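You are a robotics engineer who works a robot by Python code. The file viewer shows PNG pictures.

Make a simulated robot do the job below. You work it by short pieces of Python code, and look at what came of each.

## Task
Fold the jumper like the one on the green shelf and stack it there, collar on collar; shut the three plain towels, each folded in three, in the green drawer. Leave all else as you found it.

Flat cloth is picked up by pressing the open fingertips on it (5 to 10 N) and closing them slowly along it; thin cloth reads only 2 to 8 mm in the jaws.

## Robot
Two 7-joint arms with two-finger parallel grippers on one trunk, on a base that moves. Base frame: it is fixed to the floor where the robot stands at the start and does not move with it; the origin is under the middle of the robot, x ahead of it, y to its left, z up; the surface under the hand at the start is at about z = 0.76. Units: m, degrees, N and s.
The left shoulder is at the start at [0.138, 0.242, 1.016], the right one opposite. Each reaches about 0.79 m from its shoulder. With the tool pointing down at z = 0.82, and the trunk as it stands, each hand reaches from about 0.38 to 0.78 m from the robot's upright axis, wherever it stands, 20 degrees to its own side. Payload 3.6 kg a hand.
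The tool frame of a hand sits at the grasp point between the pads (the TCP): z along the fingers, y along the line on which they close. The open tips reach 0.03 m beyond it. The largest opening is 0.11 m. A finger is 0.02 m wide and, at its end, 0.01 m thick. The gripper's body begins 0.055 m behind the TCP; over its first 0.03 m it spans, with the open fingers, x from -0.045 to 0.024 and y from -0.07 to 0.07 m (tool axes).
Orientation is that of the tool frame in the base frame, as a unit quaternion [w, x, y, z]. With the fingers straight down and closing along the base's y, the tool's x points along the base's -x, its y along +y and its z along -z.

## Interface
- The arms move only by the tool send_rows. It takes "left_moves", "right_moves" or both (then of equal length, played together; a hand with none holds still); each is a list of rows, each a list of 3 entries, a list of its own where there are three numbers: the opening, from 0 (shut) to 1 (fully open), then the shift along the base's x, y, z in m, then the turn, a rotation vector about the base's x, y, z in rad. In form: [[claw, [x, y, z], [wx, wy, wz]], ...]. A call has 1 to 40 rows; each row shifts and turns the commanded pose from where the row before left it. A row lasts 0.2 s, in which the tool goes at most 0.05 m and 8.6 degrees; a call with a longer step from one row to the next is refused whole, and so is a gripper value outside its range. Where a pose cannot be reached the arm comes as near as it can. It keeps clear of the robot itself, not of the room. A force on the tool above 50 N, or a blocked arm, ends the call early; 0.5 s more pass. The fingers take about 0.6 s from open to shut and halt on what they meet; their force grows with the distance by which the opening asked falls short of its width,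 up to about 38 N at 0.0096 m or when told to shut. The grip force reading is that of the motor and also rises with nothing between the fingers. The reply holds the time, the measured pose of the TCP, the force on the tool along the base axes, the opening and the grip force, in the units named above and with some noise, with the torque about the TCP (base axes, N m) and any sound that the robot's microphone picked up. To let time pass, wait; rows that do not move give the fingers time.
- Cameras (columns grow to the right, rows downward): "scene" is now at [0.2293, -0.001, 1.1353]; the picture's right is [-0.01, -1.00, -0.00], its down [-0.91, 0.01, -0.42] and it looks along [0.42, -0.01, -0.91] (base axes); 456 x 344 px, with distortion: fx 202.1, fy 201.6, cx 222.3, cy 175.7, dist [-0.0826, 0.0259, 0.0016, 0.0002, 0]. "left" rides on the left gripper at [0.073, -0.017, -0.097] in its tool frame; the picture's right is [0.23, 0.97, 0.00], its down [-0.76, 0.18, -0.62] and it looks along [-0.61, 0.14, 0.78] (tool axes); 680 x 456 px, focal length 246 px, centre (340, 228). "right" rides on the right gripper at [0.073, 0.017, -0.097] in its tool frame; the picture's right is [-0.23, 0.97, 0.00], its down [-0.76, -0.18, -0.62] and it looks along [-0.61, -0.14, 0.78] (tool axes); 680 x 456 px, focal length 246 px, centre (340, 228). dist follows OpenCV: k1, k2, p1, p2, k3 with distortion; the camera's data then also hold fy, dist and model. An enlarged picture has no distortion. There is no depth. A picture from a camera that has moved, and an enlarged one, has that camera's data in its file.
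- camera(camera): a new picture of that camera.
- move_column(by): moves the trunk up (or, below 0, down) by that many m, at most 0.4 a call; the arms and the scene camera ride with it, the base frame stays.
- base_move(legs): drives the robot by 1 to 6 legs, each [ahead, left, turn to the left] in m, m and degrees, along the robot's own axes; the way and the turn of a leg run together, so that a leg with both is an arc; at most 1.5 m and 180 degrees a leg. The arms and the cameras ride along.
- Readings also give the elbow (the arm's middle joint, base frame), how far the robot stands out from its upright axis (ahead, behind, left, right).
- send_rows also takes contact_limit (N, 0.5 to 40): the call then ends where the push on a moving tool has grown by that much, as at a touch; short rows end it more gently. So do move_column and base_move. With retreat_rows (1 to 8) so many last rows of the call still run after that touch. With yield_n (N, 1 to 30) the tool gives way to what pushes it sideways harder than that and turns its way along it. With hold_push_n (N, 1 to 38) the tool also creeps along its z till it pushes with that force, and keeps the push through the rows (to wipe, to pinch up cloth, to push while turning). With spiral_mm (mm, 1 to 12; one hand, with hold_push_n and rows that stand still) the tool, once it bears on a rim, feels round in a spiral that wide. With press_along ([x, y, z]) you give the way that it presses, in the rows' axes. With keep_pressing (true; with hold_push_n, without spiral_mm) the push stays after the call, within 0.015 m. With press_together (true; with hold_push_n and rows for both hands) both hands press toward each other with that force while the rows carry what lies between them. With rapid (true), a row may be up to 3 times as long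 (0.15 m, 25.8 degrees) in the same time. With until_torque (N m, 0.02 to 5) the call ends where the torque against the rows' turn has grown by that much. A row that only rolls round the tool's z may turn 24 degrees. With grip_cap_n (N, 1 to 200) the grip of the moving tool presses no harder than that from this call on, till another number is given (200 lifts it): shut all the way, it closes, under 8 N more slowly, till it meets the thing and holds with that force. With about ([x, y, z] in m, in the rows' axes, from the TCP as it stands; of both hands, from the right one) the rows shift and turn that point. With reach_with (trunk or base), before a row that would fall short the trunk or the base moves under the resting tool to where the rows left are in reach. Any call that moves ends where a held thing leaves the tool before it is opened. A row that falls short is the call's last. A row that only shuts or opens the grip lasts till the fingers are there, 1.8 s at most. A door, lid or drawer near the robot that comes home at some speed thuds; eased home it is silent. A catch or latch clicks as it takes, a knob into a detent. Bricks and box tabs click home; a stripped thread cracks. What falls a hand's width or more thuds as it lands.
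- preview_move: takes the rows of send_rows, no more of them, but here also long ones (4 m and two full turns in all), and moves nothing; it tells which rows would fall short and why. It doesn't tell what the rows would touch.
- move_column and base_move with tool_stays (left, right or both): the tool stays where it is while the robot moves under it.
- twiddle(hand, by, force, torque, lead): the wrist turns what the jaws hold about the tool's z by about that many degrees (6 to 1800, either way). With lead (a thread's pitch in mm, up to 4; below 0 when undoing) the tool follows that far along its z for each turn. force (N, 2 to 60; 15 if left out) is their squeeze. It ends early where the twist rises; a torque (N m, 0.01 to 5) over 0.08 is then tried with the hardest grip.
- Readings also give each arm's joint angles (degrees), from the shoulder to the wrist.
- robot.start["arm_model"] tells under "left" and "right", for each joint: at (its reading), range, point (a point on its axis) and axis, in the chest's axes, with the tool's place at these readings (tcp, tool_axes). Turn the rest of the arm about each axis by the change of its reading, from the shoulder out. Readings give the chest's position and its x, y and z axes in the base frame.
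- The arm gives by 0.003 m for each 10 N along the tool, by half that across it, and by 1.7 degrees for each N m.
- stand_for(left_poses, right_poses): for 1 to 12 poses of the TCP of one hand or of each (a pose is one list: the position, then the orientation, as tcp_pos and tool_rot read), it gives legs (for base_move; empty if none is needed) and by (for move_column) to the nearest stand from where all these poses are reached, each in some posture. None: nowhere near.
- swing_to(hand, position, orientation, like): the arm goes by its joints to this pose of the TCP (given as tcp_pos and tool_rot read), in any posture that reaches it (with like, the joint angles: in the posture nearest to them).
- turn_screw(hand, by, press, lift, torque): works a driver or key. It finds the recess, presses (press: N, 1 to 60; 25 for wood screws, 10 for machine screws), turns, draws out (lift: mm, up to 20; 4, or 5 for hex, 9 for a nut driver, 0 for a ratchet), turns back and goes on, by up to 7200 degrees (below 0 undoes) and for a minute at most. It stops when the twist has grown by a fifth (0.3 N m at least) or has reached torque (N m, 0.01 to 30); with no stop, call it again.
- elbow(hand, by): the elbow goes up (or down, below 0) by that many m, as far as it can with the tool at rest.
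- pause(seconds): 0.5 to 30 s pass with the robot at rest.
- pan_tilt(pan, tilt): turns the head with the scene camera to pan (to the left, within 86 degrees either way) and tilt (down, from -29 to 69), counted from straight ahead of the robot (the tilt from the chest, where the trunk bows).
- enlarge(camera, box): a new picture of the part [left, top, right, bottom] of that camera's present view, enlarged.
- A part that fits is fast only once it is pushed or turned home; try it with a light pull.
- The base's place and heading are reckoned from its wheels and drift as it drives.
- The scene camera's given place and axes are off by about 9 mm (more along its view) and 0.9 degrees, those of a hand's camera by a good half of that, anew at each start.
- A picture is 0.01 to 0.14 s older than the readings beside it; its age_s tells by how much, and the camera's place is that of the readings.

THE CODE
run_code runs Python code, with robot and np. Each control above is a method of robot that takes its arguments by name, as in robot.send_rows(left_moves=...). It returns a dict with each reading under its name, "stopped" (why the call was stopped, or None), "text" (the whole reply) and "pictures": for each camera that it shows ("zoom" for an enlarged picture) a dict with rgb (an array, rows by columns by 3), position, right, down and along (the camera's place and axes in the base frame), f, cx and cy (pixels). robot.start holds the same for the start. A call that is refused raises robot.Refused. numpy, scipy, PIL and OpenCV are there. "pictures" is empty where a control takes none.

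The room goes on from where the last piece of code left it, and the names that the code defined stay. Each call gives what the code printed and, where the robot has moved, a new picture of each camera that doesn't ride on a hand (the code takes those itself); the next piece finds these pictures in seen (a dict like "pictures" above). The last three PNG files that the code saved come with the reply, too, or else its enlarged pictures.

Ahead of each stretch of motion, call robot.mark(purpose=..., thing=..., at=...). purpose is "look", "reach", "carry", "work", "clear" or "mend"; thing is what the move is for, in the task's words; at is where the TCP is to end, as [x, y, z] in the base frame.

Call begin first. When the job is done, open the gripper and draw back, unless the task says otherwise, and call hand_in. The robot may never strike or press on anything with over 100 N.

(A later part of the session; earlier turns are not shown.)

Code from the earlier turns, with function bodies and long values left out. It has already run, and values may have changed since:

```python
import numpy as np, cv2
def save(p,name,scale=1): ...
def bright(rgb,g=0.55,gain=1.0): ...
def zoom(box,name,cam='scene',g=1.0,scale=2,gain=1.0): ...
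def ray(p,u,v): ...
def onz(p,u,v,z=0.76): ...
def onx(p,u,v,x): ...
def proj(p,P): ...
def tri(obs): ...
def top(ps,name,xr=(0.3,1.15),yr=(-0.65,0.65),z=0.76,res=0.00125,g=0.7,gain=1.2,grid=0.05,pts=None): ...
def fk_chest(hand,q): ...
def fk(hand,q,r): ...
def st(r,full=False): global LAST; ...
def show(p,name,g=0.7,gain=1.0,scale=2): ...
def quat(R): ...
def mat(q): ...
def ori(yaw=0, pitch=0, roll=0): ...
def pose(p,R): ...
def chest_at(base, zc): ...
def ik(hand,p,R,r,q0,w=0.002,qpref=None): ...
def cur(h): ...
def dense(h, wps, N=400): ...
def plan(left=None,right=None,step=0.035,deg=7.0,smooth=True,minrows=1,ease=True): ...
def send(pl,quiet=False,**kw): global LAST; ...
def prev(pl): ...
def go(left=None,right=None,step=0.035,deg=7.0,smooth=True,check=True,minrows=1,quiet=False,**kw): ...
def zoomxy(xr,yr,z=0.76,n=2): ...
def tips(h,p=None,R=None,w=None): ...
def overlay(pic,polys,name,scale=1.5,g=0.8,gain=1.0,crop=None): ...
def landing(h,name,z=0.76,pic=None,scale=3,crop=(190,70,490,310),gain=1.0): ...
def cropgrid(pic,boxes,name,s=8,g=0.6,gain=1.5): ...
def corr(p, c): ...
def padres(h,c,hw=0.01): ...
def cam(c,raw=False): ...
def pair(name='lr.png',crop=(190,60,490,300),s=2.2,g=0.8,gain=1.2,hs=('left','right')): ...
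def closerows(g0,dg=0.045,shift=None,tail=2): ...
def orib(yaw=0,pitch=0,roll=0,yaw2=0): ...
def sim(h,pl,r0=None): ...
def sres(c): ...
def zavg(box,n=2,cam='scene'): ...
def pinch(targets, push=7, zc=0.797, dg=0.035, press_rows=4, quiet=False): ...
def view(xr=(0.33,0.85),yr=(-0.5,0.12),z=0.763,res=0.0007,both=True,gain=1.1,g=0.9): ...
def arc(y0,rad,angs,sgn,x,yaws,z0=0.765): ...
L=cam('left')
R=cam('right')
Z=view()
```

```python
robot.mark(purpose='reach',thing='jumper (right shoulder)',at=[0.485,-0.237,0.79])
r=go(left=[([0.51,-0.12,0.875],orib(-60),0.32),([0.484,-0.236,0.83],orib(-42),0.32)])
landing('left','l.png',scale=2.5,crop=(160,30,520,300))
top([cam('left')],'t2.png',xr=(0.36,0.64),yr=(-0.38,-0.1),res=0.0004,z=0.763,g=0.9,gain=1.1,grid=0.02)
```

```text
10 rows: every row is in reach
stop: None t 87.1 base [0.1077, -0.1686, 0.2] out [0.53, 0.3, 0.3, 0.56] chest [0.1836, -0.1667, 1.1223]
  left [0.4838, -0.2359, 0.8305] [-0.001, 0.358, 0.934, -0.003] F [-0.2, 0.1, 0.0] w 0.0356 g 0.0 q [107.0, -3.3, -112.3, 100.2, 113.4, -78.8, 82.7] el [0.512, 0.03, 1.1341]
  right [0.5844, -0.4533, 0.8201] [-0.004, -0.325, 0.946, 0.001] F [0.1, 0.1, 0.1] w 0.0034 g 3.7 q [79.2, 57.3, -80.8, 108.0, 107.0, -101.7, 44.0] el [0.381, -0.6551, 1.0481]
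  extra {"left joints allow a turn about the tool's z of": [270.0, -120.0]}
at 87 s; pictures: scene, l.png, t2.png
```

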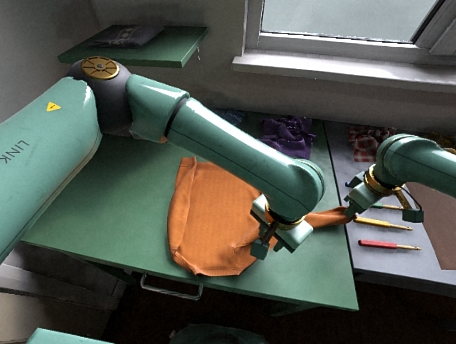

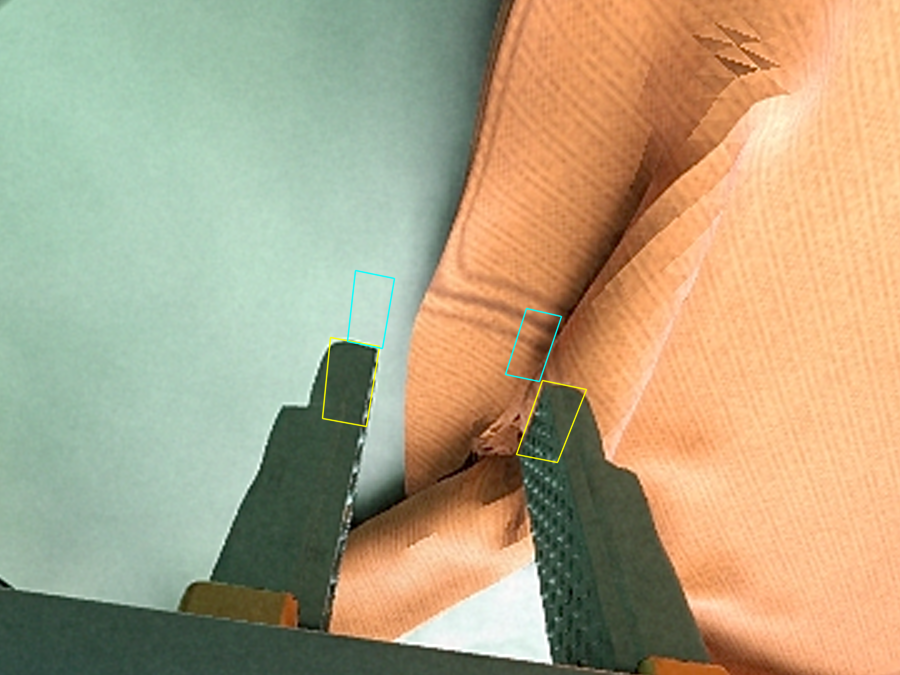

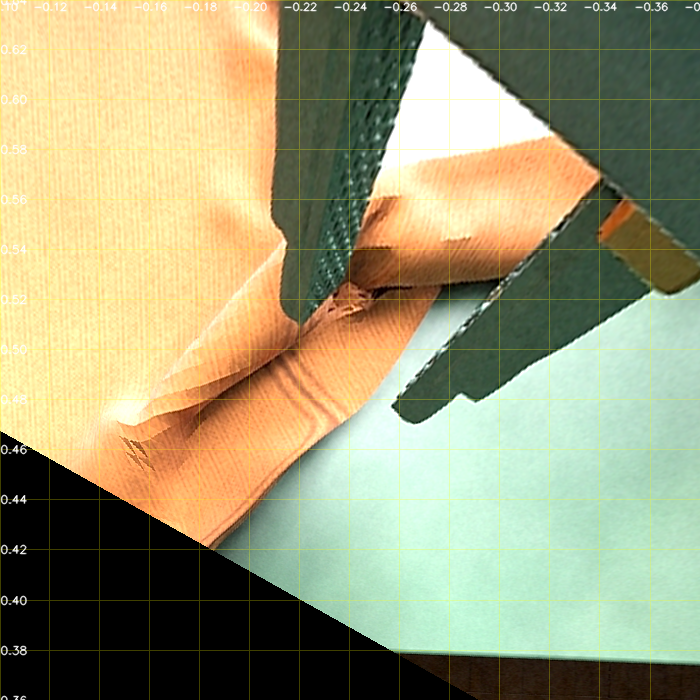

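```python
r=pinch({'left':([0.483,-0.237],orib(-42),0.32,[-0.002,-0.002,0])})
pair(hs=('left',),s=3)
if r['left_width']>0.0015:
    robot.mark(purpose='mend',thing='jumper (flatten the right shoulder)',at=[0.432,-0.268,0.81])
    r=go(left=[([0.475,-0.242,0.803],None,0),([0.432,-0.268,0.806],orib(-30),0)],right=[([0.587,-0.45,0.835],None,0),([0.605,-0.44,0.86],None,0)],step=0.015)
show(cam('left'),'l.png',0.9,1,1.4); show(cam('right'),'r.png',0.9,1,1.4)
```

```text
pressed {'left': ([0.4834, -0.2377, 0.7895], [-0.3, 0.6, 3.5])} None
stop: None t 92.7 base [0.1077, -0.1686, 0.2] out [0.53, 0.3, 0.3, 0.56] chest [0.1833, -0.1666, 1.1223]
  left [0.482, -0.2386, 0.7892] [0.004, 0.358, 0.934, 0.005] F [1.5, 1.5, 7.3] w 0.0022 g 37.6 q [102.1, -5.6, -115.8, 96.8, 107.6, -76.6, 83.1] el [0.5109, 0.0192, 1.1049]
  right [0.5843, -0.4531, 0.8202] [-0.004, -0.325, 0.946, 0.001] F [0.1, 0.0, 0.2] w 0.0034 g 4.1 q [79.2, 57.3, -80.8, 108.0, 107.0, -101.7, 44.0] el [0.381, -0.6551, 1.0481]
  extra {"left joints allow a turn about the tool's z of": [260.0, -110.0]}
6 rows: every row is in reach
stop: None t 94.4 base [0.1077, -0.1686, 0.2] out [0.55, 0.3, 0.3, 0.55] chest [0.1837, -0.1668, 1.1223]
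  left [0.4313, -0.268, 0.803] [-0.002, 0.26, 0.966, -0.003] F [0.3, 0.4, -0.4] w 0.0022 g 38.0 q [105.2, -12.3, -115.5, 100.1, 109.4, -74.6, 102.7] el [0.5022, -0.0169, 1.122]
  right [0.6055, -0.4401, 0.8595] [-0.004, -0.325, 0.946, 0.001] F [0.0, 0.1, -0.2] w 0.0034 g 4.2 q [85.3, 54.0, -80.5, 105.3, 114.1, -107.8, 47.0] el [0.401, -0.644, 1.0631]
  extra {"left joints allow a turn about the tool's z of": [280.0, -80.0], "right joints allow a turn about the tool's z of": [130.0, -240.0]}
at 94 s; pictures: scene, lr.png, l.png, r.png
```

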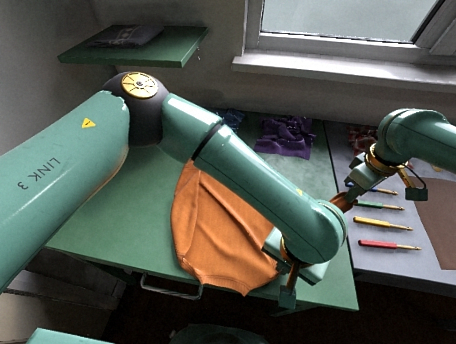

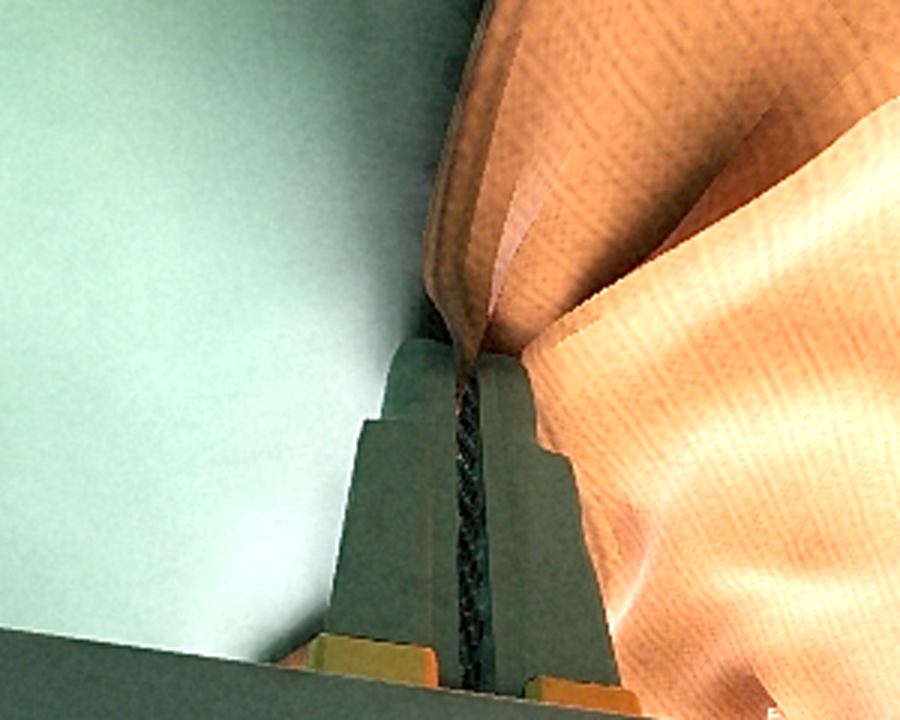

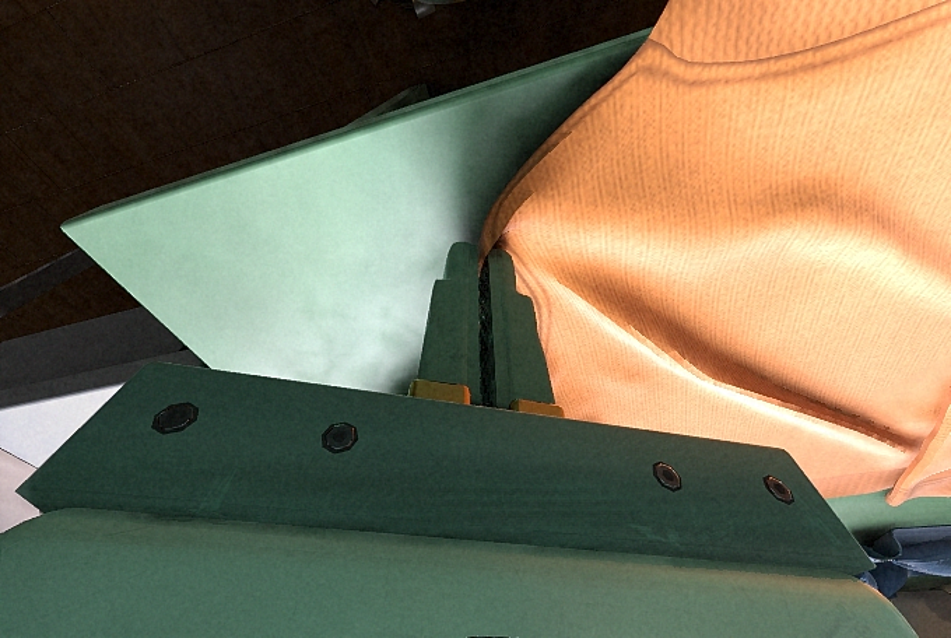

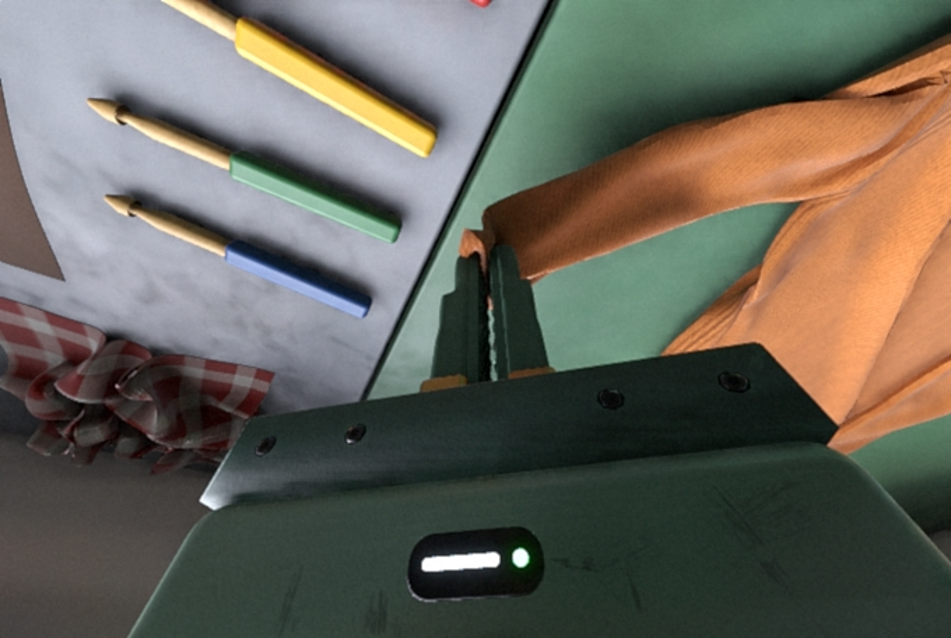

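```python
Z=view(xr=(0.3,0.8),yr=(-0.5,0.1))
top([cam('right'),cam('left')],'t2.png',xr=(0.3,0.8),yr=(-0.5,0.1),res=0.0007,z=0.763,g=0.9,gain=1.0)
```

```text
at 94 s; pictures: z1.png, t.png, t2.png
```

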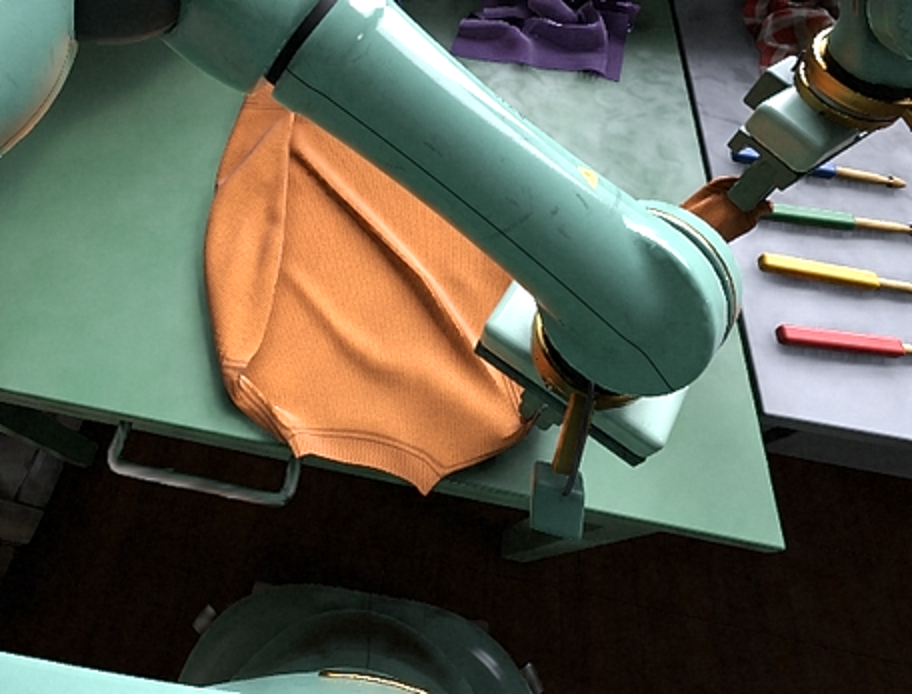

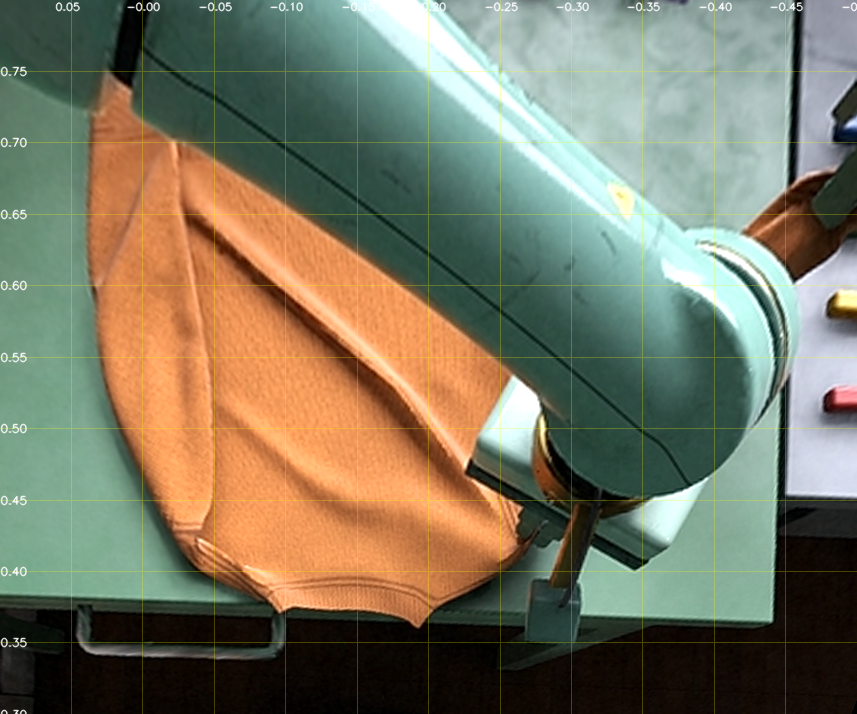

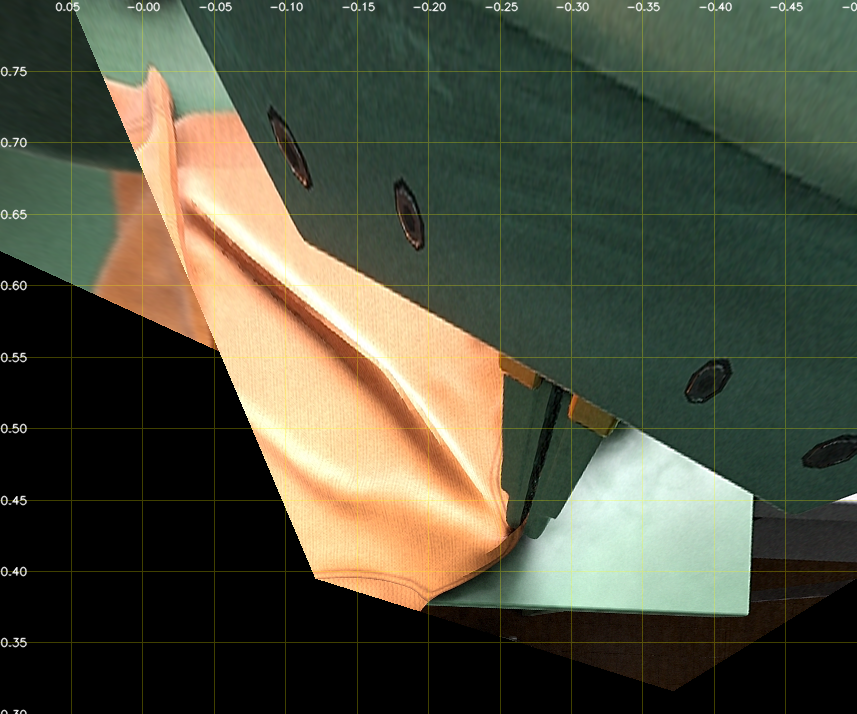

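```python
def T(tip,R): return (np.array(tip,float)-0.03*R[:,2],R,0)
def To(tip,R,g): return (np.array(tip,float)-0.03*R[:,2],R,g)
robot.mark(purpose='work',thing='jumper (fold the right side in)',at=[0.60,-0.03,0.87])
Lw=[T([0.43,-0.262,0.785],orib(-24,0,-8)),T([0.43,-0.245,0.80],orib(-10,0,-22)),T([0.43,-0.215,0.803],orib(6,0,-34)),T([0.43,-0.197,0.792],orib(18,0,-40)),T([0.43,-0.195,0.788],orib(22,0,-40))]
Rw=[T([0.60,-0.37,0.90],orib(34,0,0)),T([0.60,-0.26,0.955],orib(28,0,3)),T([0.60,-0.15,0.95],orib(20,0,10)),T([0.60,-0.06,0.90],orib(10,0,18)),T([0.60,-0.01,0.845],orib(0,0,22))]
pl=plan(left=Lw,right=Rw,step=0.025)
ok=prev(pl)
sl=sim('left',pl); sr=sim('right',pl)
def segd(a,b,c,d):
    s=np.linspace(0,1,15); A=a+np.outer(s,b-a); B=c+np.outer(s,d-c); return np.linalg.norm(A[:,None]-B[None],axis=2).min()
for a,b in list(zip(sl,sr))[::3]+[(sl[-1],sr[-1])]:
    print(a[0].round(0),b[0].round(0),round(min(segd(a[2][i],a[2][j],b[2][k],b[2][l]) for i,j in [(3,5),(5,6)] for k,l in [(1,3),(3,5),(5,6)]),3))
```

```text
22 rows: every row is in reach
[ 105.  -12. -115.  101.  108.  -74.  104.] [  87.   53.  -81.  106.  116. -109.   50.] 0.243
[ 106.   -7. -115.  107.  102.  -69.  109.] [  96.   47.  -84.  108.  124. -114.   64.] 0.23
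[ 104.    1. -113.  114.   93.  -64.  118.] [ 103.   39.  -85.  106.  131. -115.   75.] 0.229
[ 101.   10. -112.  121.   81.  -60.  126.] [ 107.   29.  -86.  101.  133. -113.   83.] 0.231
[  95.   21. -111.  127.   72.  -55.  133.] [ 105.   19.  -85.   95.  130. -107.   89.] 0.229
[  90.   29. -109.  130.   65.  -51.  137.] [102.  10. -84.  89. 123. -99.  93.] 0.221
[  85.   34. -108.  130.   61.  -47.  139.] [ 95.   3. -85.  82. 113. -90.  96.] 0.197
[  84.   34. -108.  130.   61.  -47.  142.] [ 90.  -2. -86.  75. 106. -82.  99.] 0.176
[  84.   34. -108.  130.   61.  -47.  142.] [ 90.  -2. -86.  75. 106. -82.  99.] 0.176
at 94 s; pictures: scene
```

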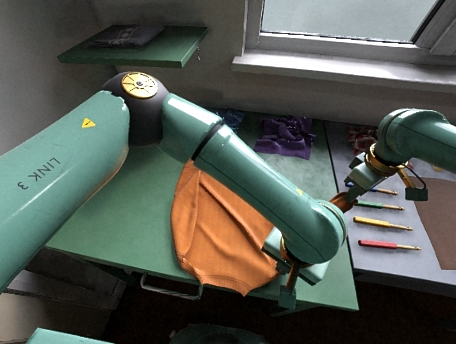

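```python
r=send(pl)
Z=view(xr=(0.33,0.8),yr=(-0.36,0.1))
pair(crop=(0,0,680,456),s=1,gain=1)
```

```text
stop: None t 99.1 base [0.1077, -0.1686, 0.2] out [0.55, 0.3, 0.46, 0.3] chest [0.1834, -0.1663, 1.1227]
  left [0.4304, -0.1755, 0.8114] [-0.066, -0.177, 0.922, -0.337] F [-0.3, 0.3, 0.5] w 0.0022 g 38.1 q [84.3, 33.9, -108.3, 129.9, 60.7, -46.4, 141.4] el [0.461, 0.2261, 1.026]
  right [0.6, -0.0203, 0.8733] [0.0, -0.004, 0.982, 0.187] F [0.1, 0.2, -0.3] w 0.0034 g 4.4 q [89.4, -2.8, -85.9, 74.4, 105.6, -83.0, 99.2] el [0.5049, -0.3641, 1.0519]
  extra {"left joints allow a turn about the tool's z of": [360.0, -40.0], "right joints allow a turn about the tool's z of": [110.0, -270.0]}
at 100 s; pictures: scene, z1.png, t.png, lr.png
```

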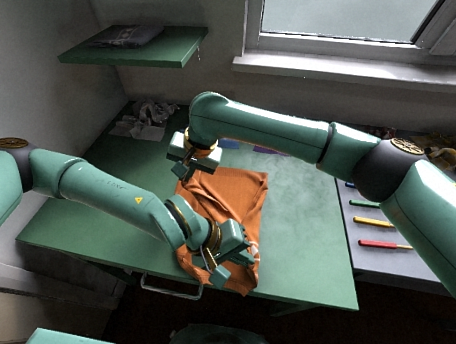

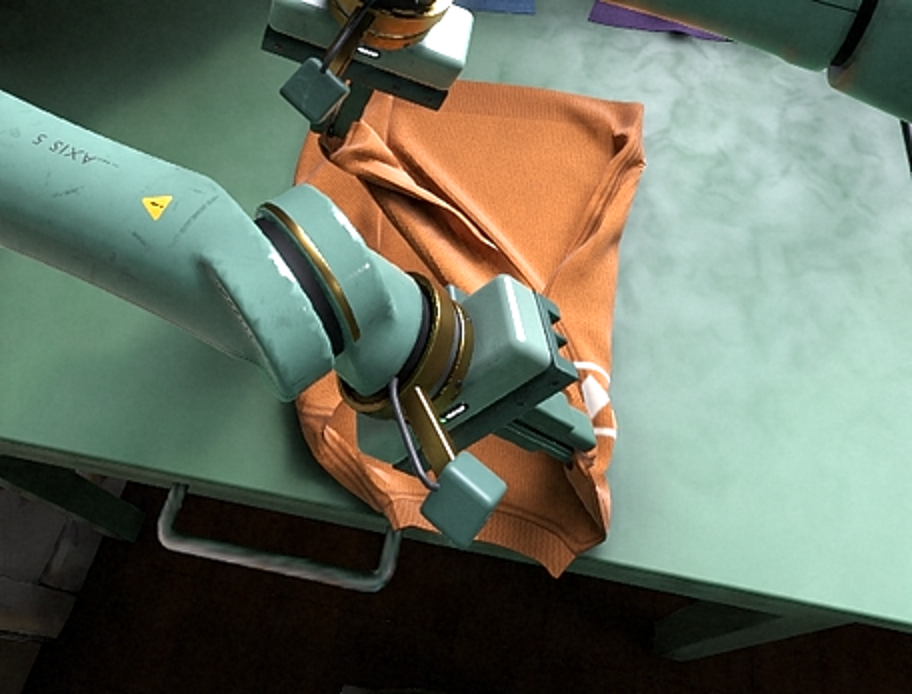

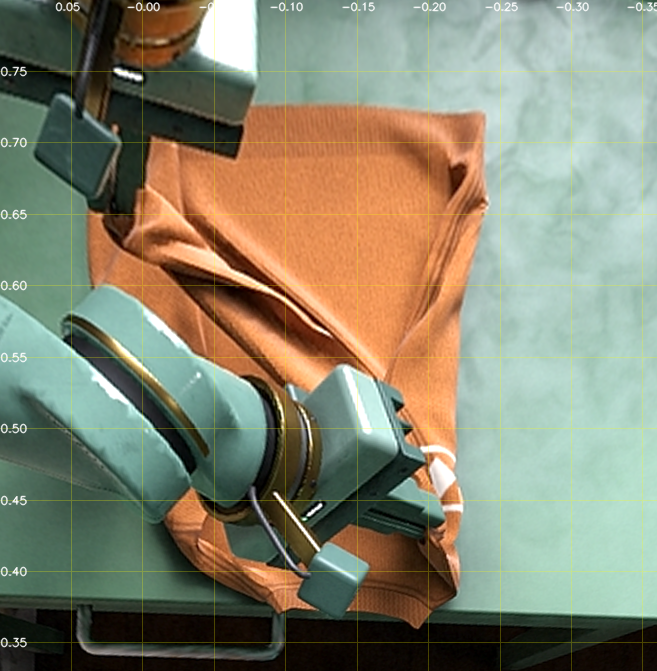

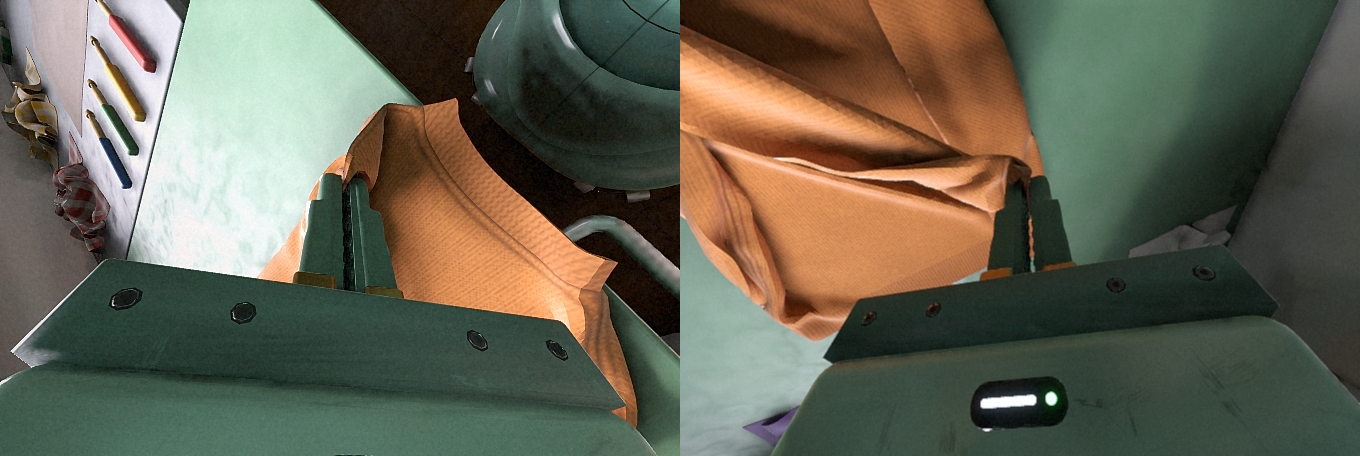

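```python
robot.mark(purpose='work',thing='jumper (lay the right sleeve down the back)',at=[0.667,-0.165,0.81])
Rw=[T([0.60,-0.06,0.885],orib(25,0,14)),T([0.615,-0.115,0.865],orib(50,8,6)),T([0.645,-0.15,0.815],orib(66,4,0)),T([0.668,-0.167,0.783],orib(70,0,0))]
r=go(right=Rw,step=0.022)
Z=view(xr=(0.33,0.8),yr=(-0.36,0.1))
pair(crop=(0,0,680,456),s=1,gain=1)
```

```text
14 rows: every row is in reach
stop: None t 103.0 base [0.1077, -0.1686, 0.2] out [0.62, 0.3, 0.46, 0.31] chest [0.1834, -0.1665, 1.1227]
  left [0.4304, -0.1757, 0.8114] [-0.066, -0.177, 0.922, -0.337] F [-0.5, 0.4, 0.4] w 0.0022 g 38.3 q [84.3, 33.9, -108.3, 129.9, 60.7, -46.4, 141.4] el [0.461, 0.2261, 1.026]
  right [0.6674, -0.1682, 0.813] [0.0, -0.571, 0.821, 0.002] F [-0.1, 0.2, -0.1] w 0.0025 g 38.4 q [85.8, 4.9, -85.9, 65.8, 106.6, -103.4, 23.6] el [0.5039, -0.4058, 1.0328]
  extra {"right joints allow a turn about the tool's z of": [170.0, -190.0]}
at 103 s; pictures: scene, z1.png, t.png, lr.png
```

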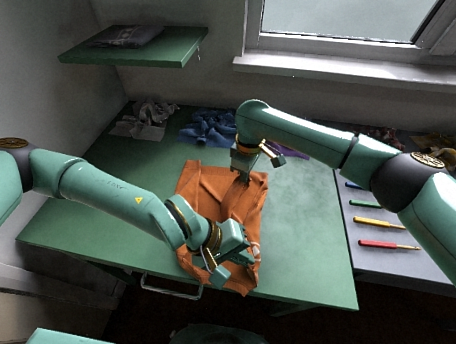

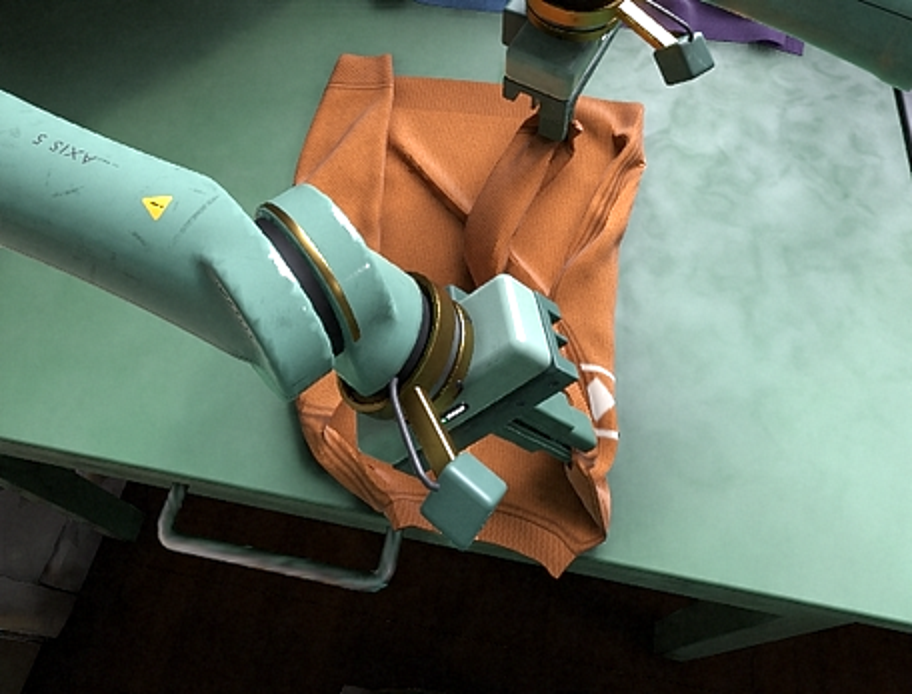

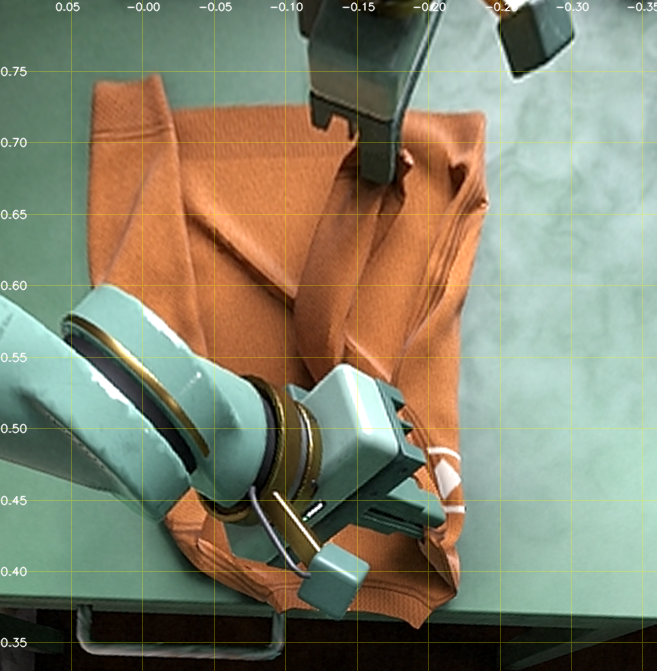

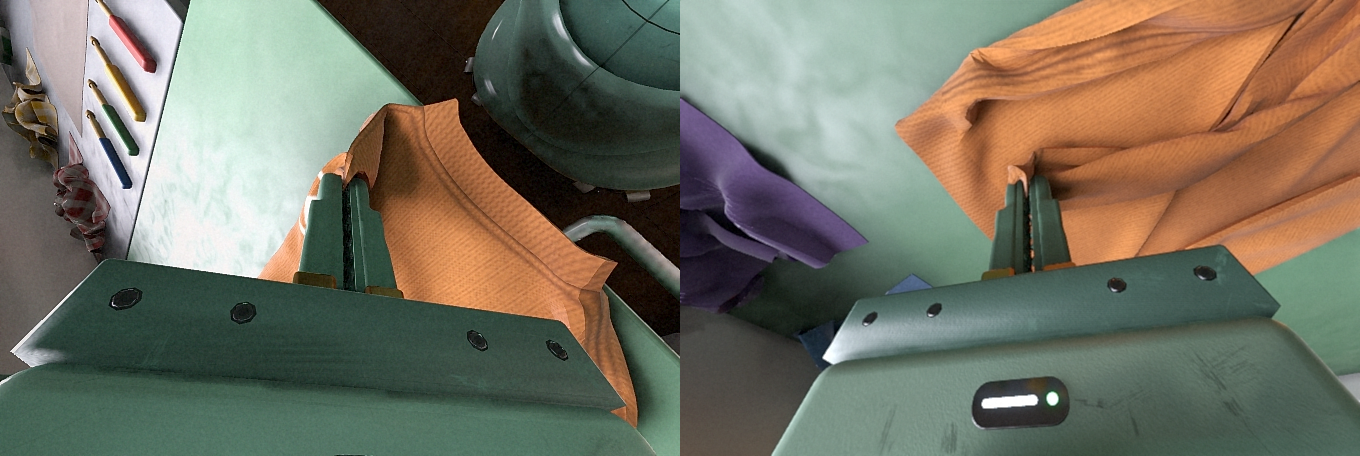

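```python
robot.mark(purpose='clear',thing='jumper (right side)',at=[0.62,-0.28,0.89])
r=go(left=[(None,None,0.2)],right=[([0.668,-0.168,0.806],None,0.22)],minrows=3,quiet=True,check=False)
r=go(left=[([0.43,-0.155,0.84],None,0.25),([0.47,-0.07,0.89],orib(25,0,-20),0.35),([0.60,0.07,0.89],orib(55,0,0),0.38)],
     right=[([0.67,-0.168,0.84],None,0.25),([0.64,-0.22,0.88],orib(65),0.3),([0.56,-0.30,0.89],orib(55),0.32)],step=0.03)
Z=view(xr=(0.33,0.8),yr=(-0.3,0.1),res=0.0006)
show(cam('left'),'l.png',0.9,1,1.4)
```

```text
13 rows: every row is in reach
stop: None t 107.2 base [0.1077, -0.1686, 0.2] out [0.55, 0.3, 0.52, 0.47] chest [0.1841, -0.1664, 1.1222]
  left [0.5996, 0.0701, 0.8895] [-0.002, -0.464, 0.886, 0.002] F [-0.3, 0.1, 0.0] w 0.0412 g 0.1 q [121.6, 45.7, -122.5, 108.3, 121.1, -81.5, 135.9] el [0.43, 0.281, 1.1821]
  right [0.5606, -0.3002, 0.8905] [0.0, -0.462, 0.887, -0.001] F [0.2, 0.0, -0.3] w 0.0336 g 0.0 q [96.3, 37.2, -90.1, 114.3, 118.5, -107.7, 56.4] el [0.4669, -0.5741, 1.091]
  extra {"left joints allow a turn about the tool's z of": [350.0, -50.0], "right joints allow a turn about the tool's z of": [150.0, -260.0]}
at 107 s; pictures: scene, z1.png, t.png, l.png
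```

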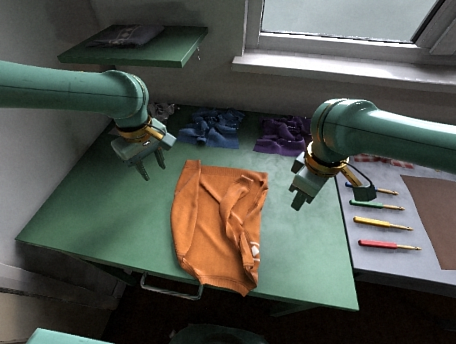

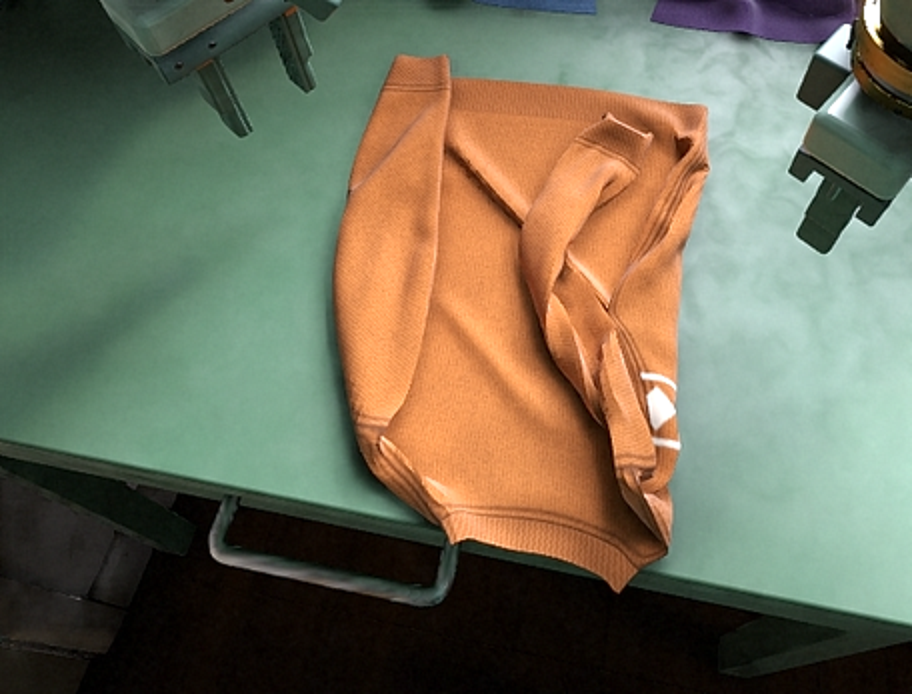

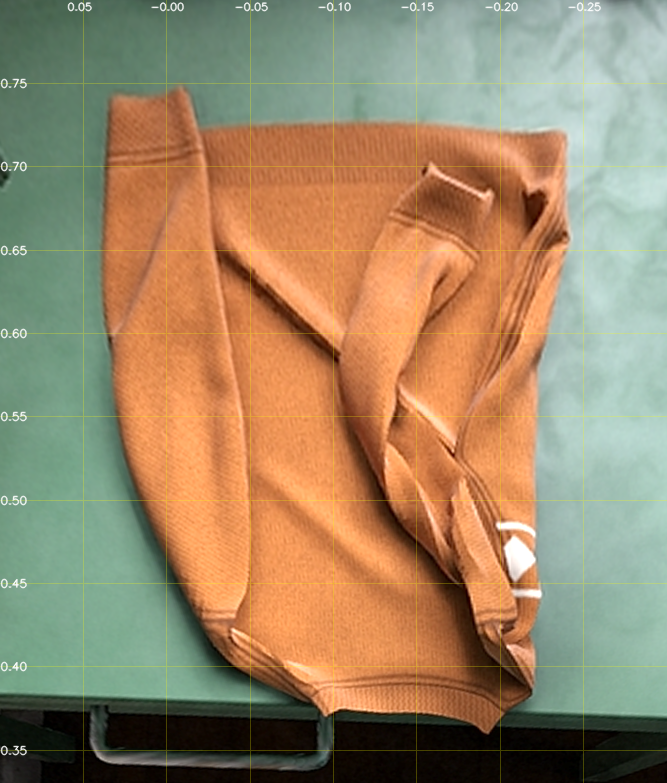

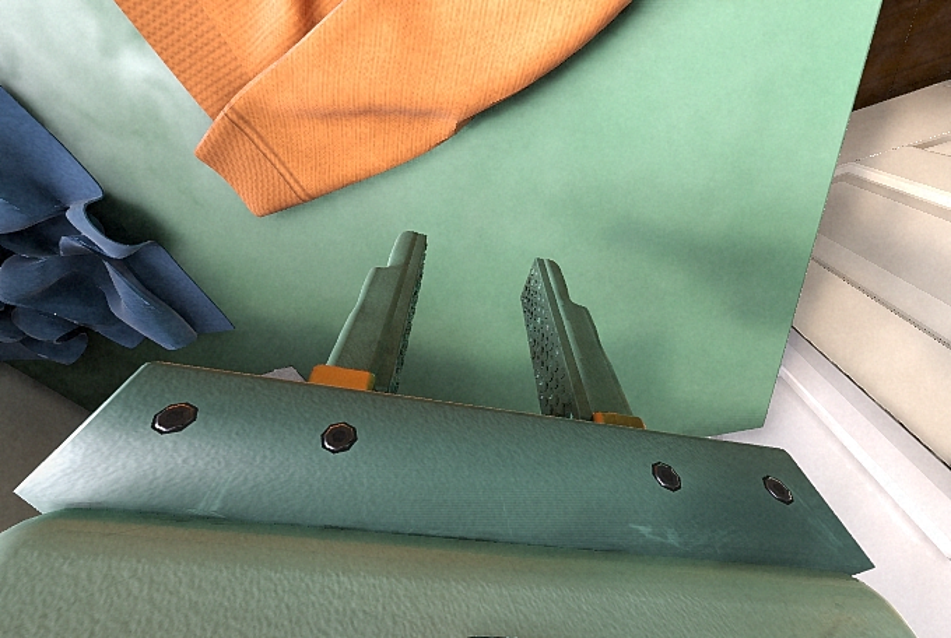

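```python
robot.mark(purpose='reach',thing='jumper (left side and cuff)',at=[0.495,-0.006,0.79])
r=go(left=[([0.68,0.04,0.86],orib(75),0.38),([0.726,0.02,0.825],orib(90),0.38)],
     right=[([0.51,-0.12,0.875],orib(35),0.33),([0.495,-0.007,0.83],orib(21),0.33)])
landing('left','l.png',scale=2.5,crop=(160,30,520,300));landing('right','r.png',scale=2.5,crop=(160,30,520,300))
```

```text
10 rows: every row is in reach
stop: None t 109.6 base [0.1077, -0.1686, 0.2] out [0.68, 0.3, 0.41, 0.31] chest [0.1843, -0.1664, 1.1218]
  left [0.7259, 0.0189, 0.8254] [0.002, -0.707, 0.707, 0.001] F [-0.2, -0.1, 0.2] w 0.0412 g 0.1 q [107.3, 21.3, -121.8, 66.1, 129.2, -76.9, 151.3] el [0.5029, 0.1649, 1.129]
  right [0.4942, -0.0062, 0.8298] [-0.003, -0.184, 0.983, -0.003] F [0.1, 0.3, 0.3] w 0.0364 g 0.0 q [93.1, -16.8, -99.5, 76.6, 113.3, -98.2, 103.5] el [0.4892, -0.29, 1.067]
  extra {"left joints allow a turn about the tool's z of": [330.0, -30.0], "right joints allow a turn about the tool's z of": [80.0, -280.0]}
at 110 s; pictures: scene, l.png, r.png
```

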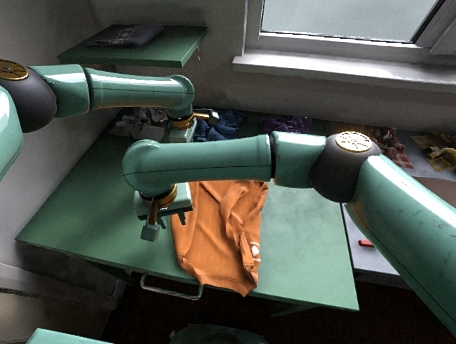

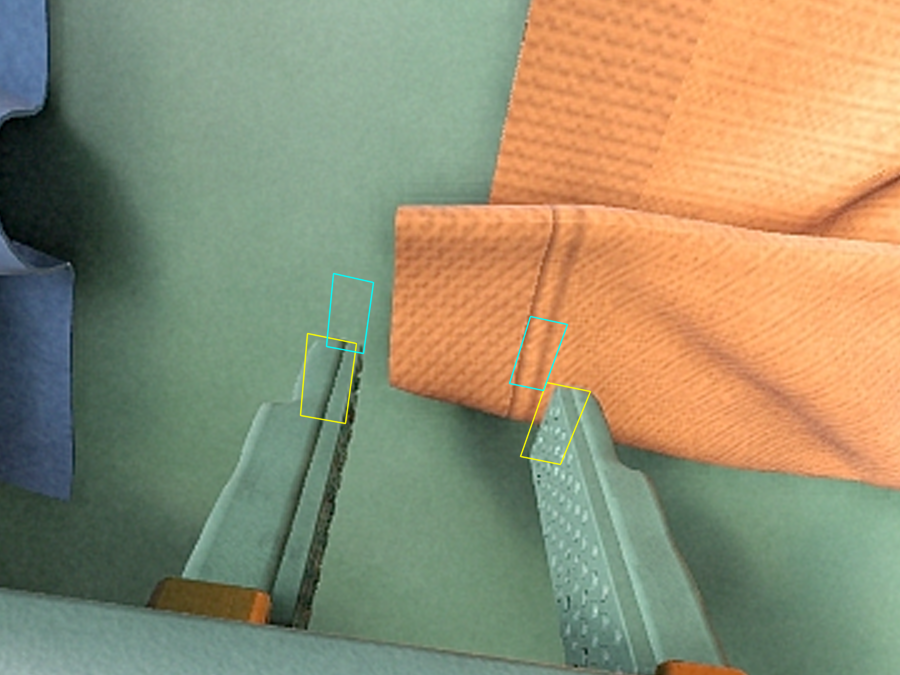

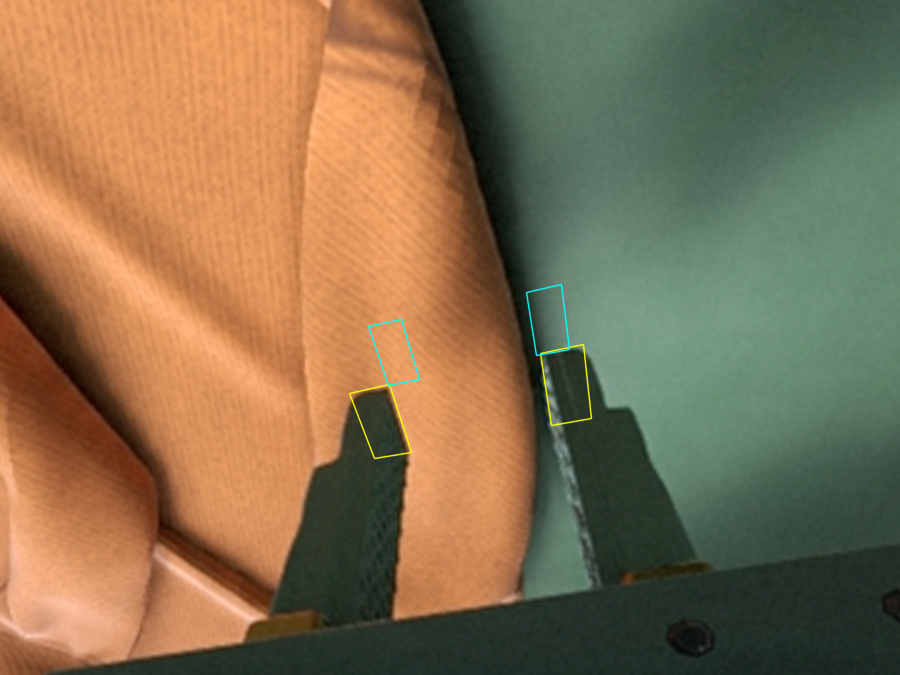

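```python
r=pinch({'left':([0.7245,0.018],orib(90),0.38,[-0.010,0,0]),'right':([0.495,-0.007],orib(21),0.36,[0.001,-0.003,0])},press_rows=5)
pair()
```

```text
pressed {'left': ([0.7246, 0.0186, 0.7889], [-0.7, 0.9, 8.3]), 'right': ([0.4951, -0.0071, 0.7918], [0.0, 0.1, 6.2])} None
stop: None t 115.7 base [0.1078, -0.1686, 0.2] out [0.66, 0.3, 0.41, 0.31] chest [0.1835, -0.1666, 1.1218]
  left [0.7142, 0.0185, 0.7887] [0.002, -0.706, 0.708, -0.003] F [0.9, -0.2, 5.7] w 0.0042 g 7.6 q [103.7, 21.9, -122.2, 67.5, 124.4, -72.0, 151.4] el [0.5018, 0.1679, 1.11]
  right [0.4962, -0.0107, 0.792] [0.005, -0.181, 0.983, 0.0] F [1.5, 0.4, 6.0] w 0.0042 g 37.9 q [88.6, -16.2, -102.1, 75.3, 106.9, -94.3, 101.4] el [0.4851, -0.2941, 1.0432]
  extra {"left joints allow a turn about the tool's z of": [330.0, -30.0], "right joints allow a turn about the tool's z of": [80.0, -270.0]}
at 116 s; pictures: scene, lr.png
```

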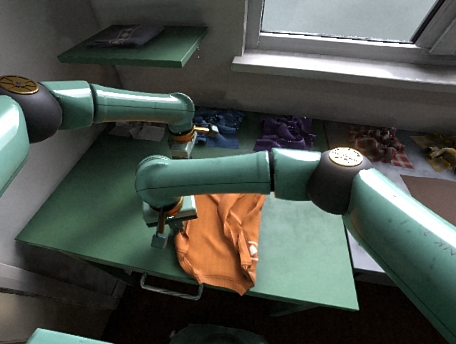

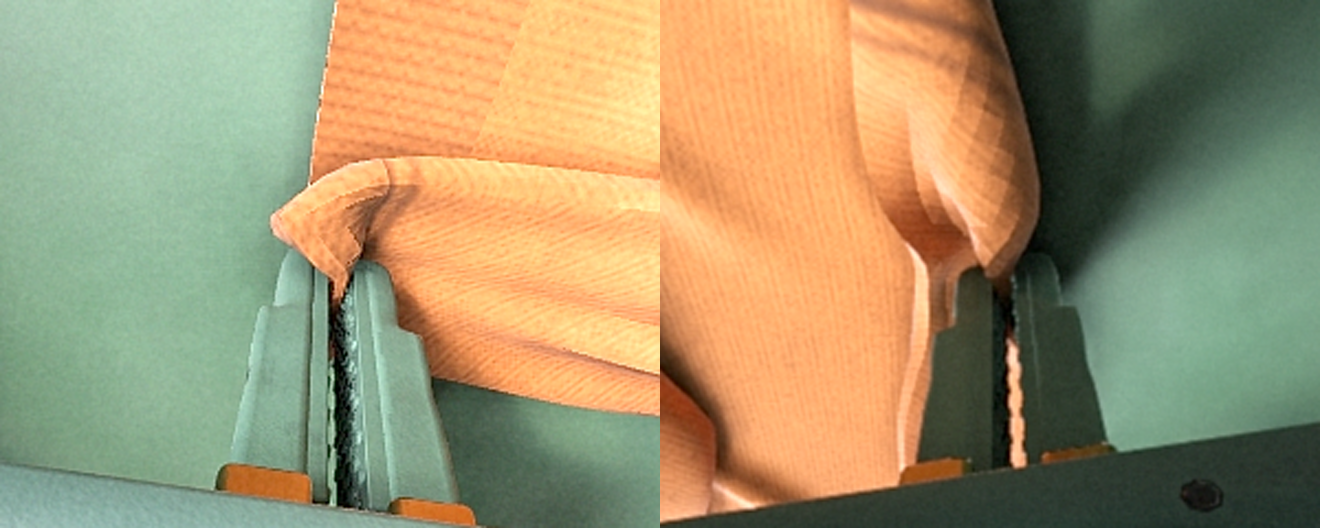

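```python
robot.mark(purpose='work',thing='jumper (fold the left side in)',at=[0.49,-0.11,0.815])
Rw=[T([0.496,-0.018,0.785],orib(18,0,6)),T([0.495,-0.04,0.805],orib(10,0,18)),T([0.494,-0.07,0.808],orib(0,0,30)),T([0.493,-0.094,0.795],orib(-10,0,38))]
Lw=[T([0.712,0.008,0.795],orib(88,0,0)),T([0.70,-0.03,0.83],orib(82,3,0)),T([0.688,-0.08,0.83],orib(74,6,0)),T([0.68,-0.112,0.795],orib(70,6,0))]
r=go(left=Lw,right=Rw,step=0.016,deg=5)
Z=view(xr=(0.33,0.8),yr=(-0.3,0.1),res=0.0006)
pair(crop=(0,0,680,456),s=1,gain=1)
```

```text
13 rows: every row is in reach
stop: None t 118.8 base [0.1077, -0.1686, 0.2] out [0.62, 0.3, 0.34, 0.41] chest [0.1838, -0.1662, 1.1221]
  left [0.6777, -0.1118, 0.8219] [0.043, -0.573, 0.818, -0.027] F [0.1, -0.3, -0.1] w 0.0042 g 7.0 q [108.4, 10.1, -120.6, 77.9, 116.9, -71.1, 155.6] el [0.514, 0.1051, 1.1371]
  right [0.4932, -0.1125, 0.8157] [-0.03, 0.081, 0.941, 0.328] F [0.6, 0.5, -0.2] w 0.0039 g 38.0 q [73.3, 25.9, -88.9, 114.7, 79.3, -60.7, 114.1] el [0.4599, -0.5181, 0.9771]
  extra {"left joints allow a turn about the tool's z of": [330.0, -30.0], "right joints allow a turn about the tool's z of": [60.0, -360.0]}
at 119 s; pictures: scene, z1.png, t.png, lr.png
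```

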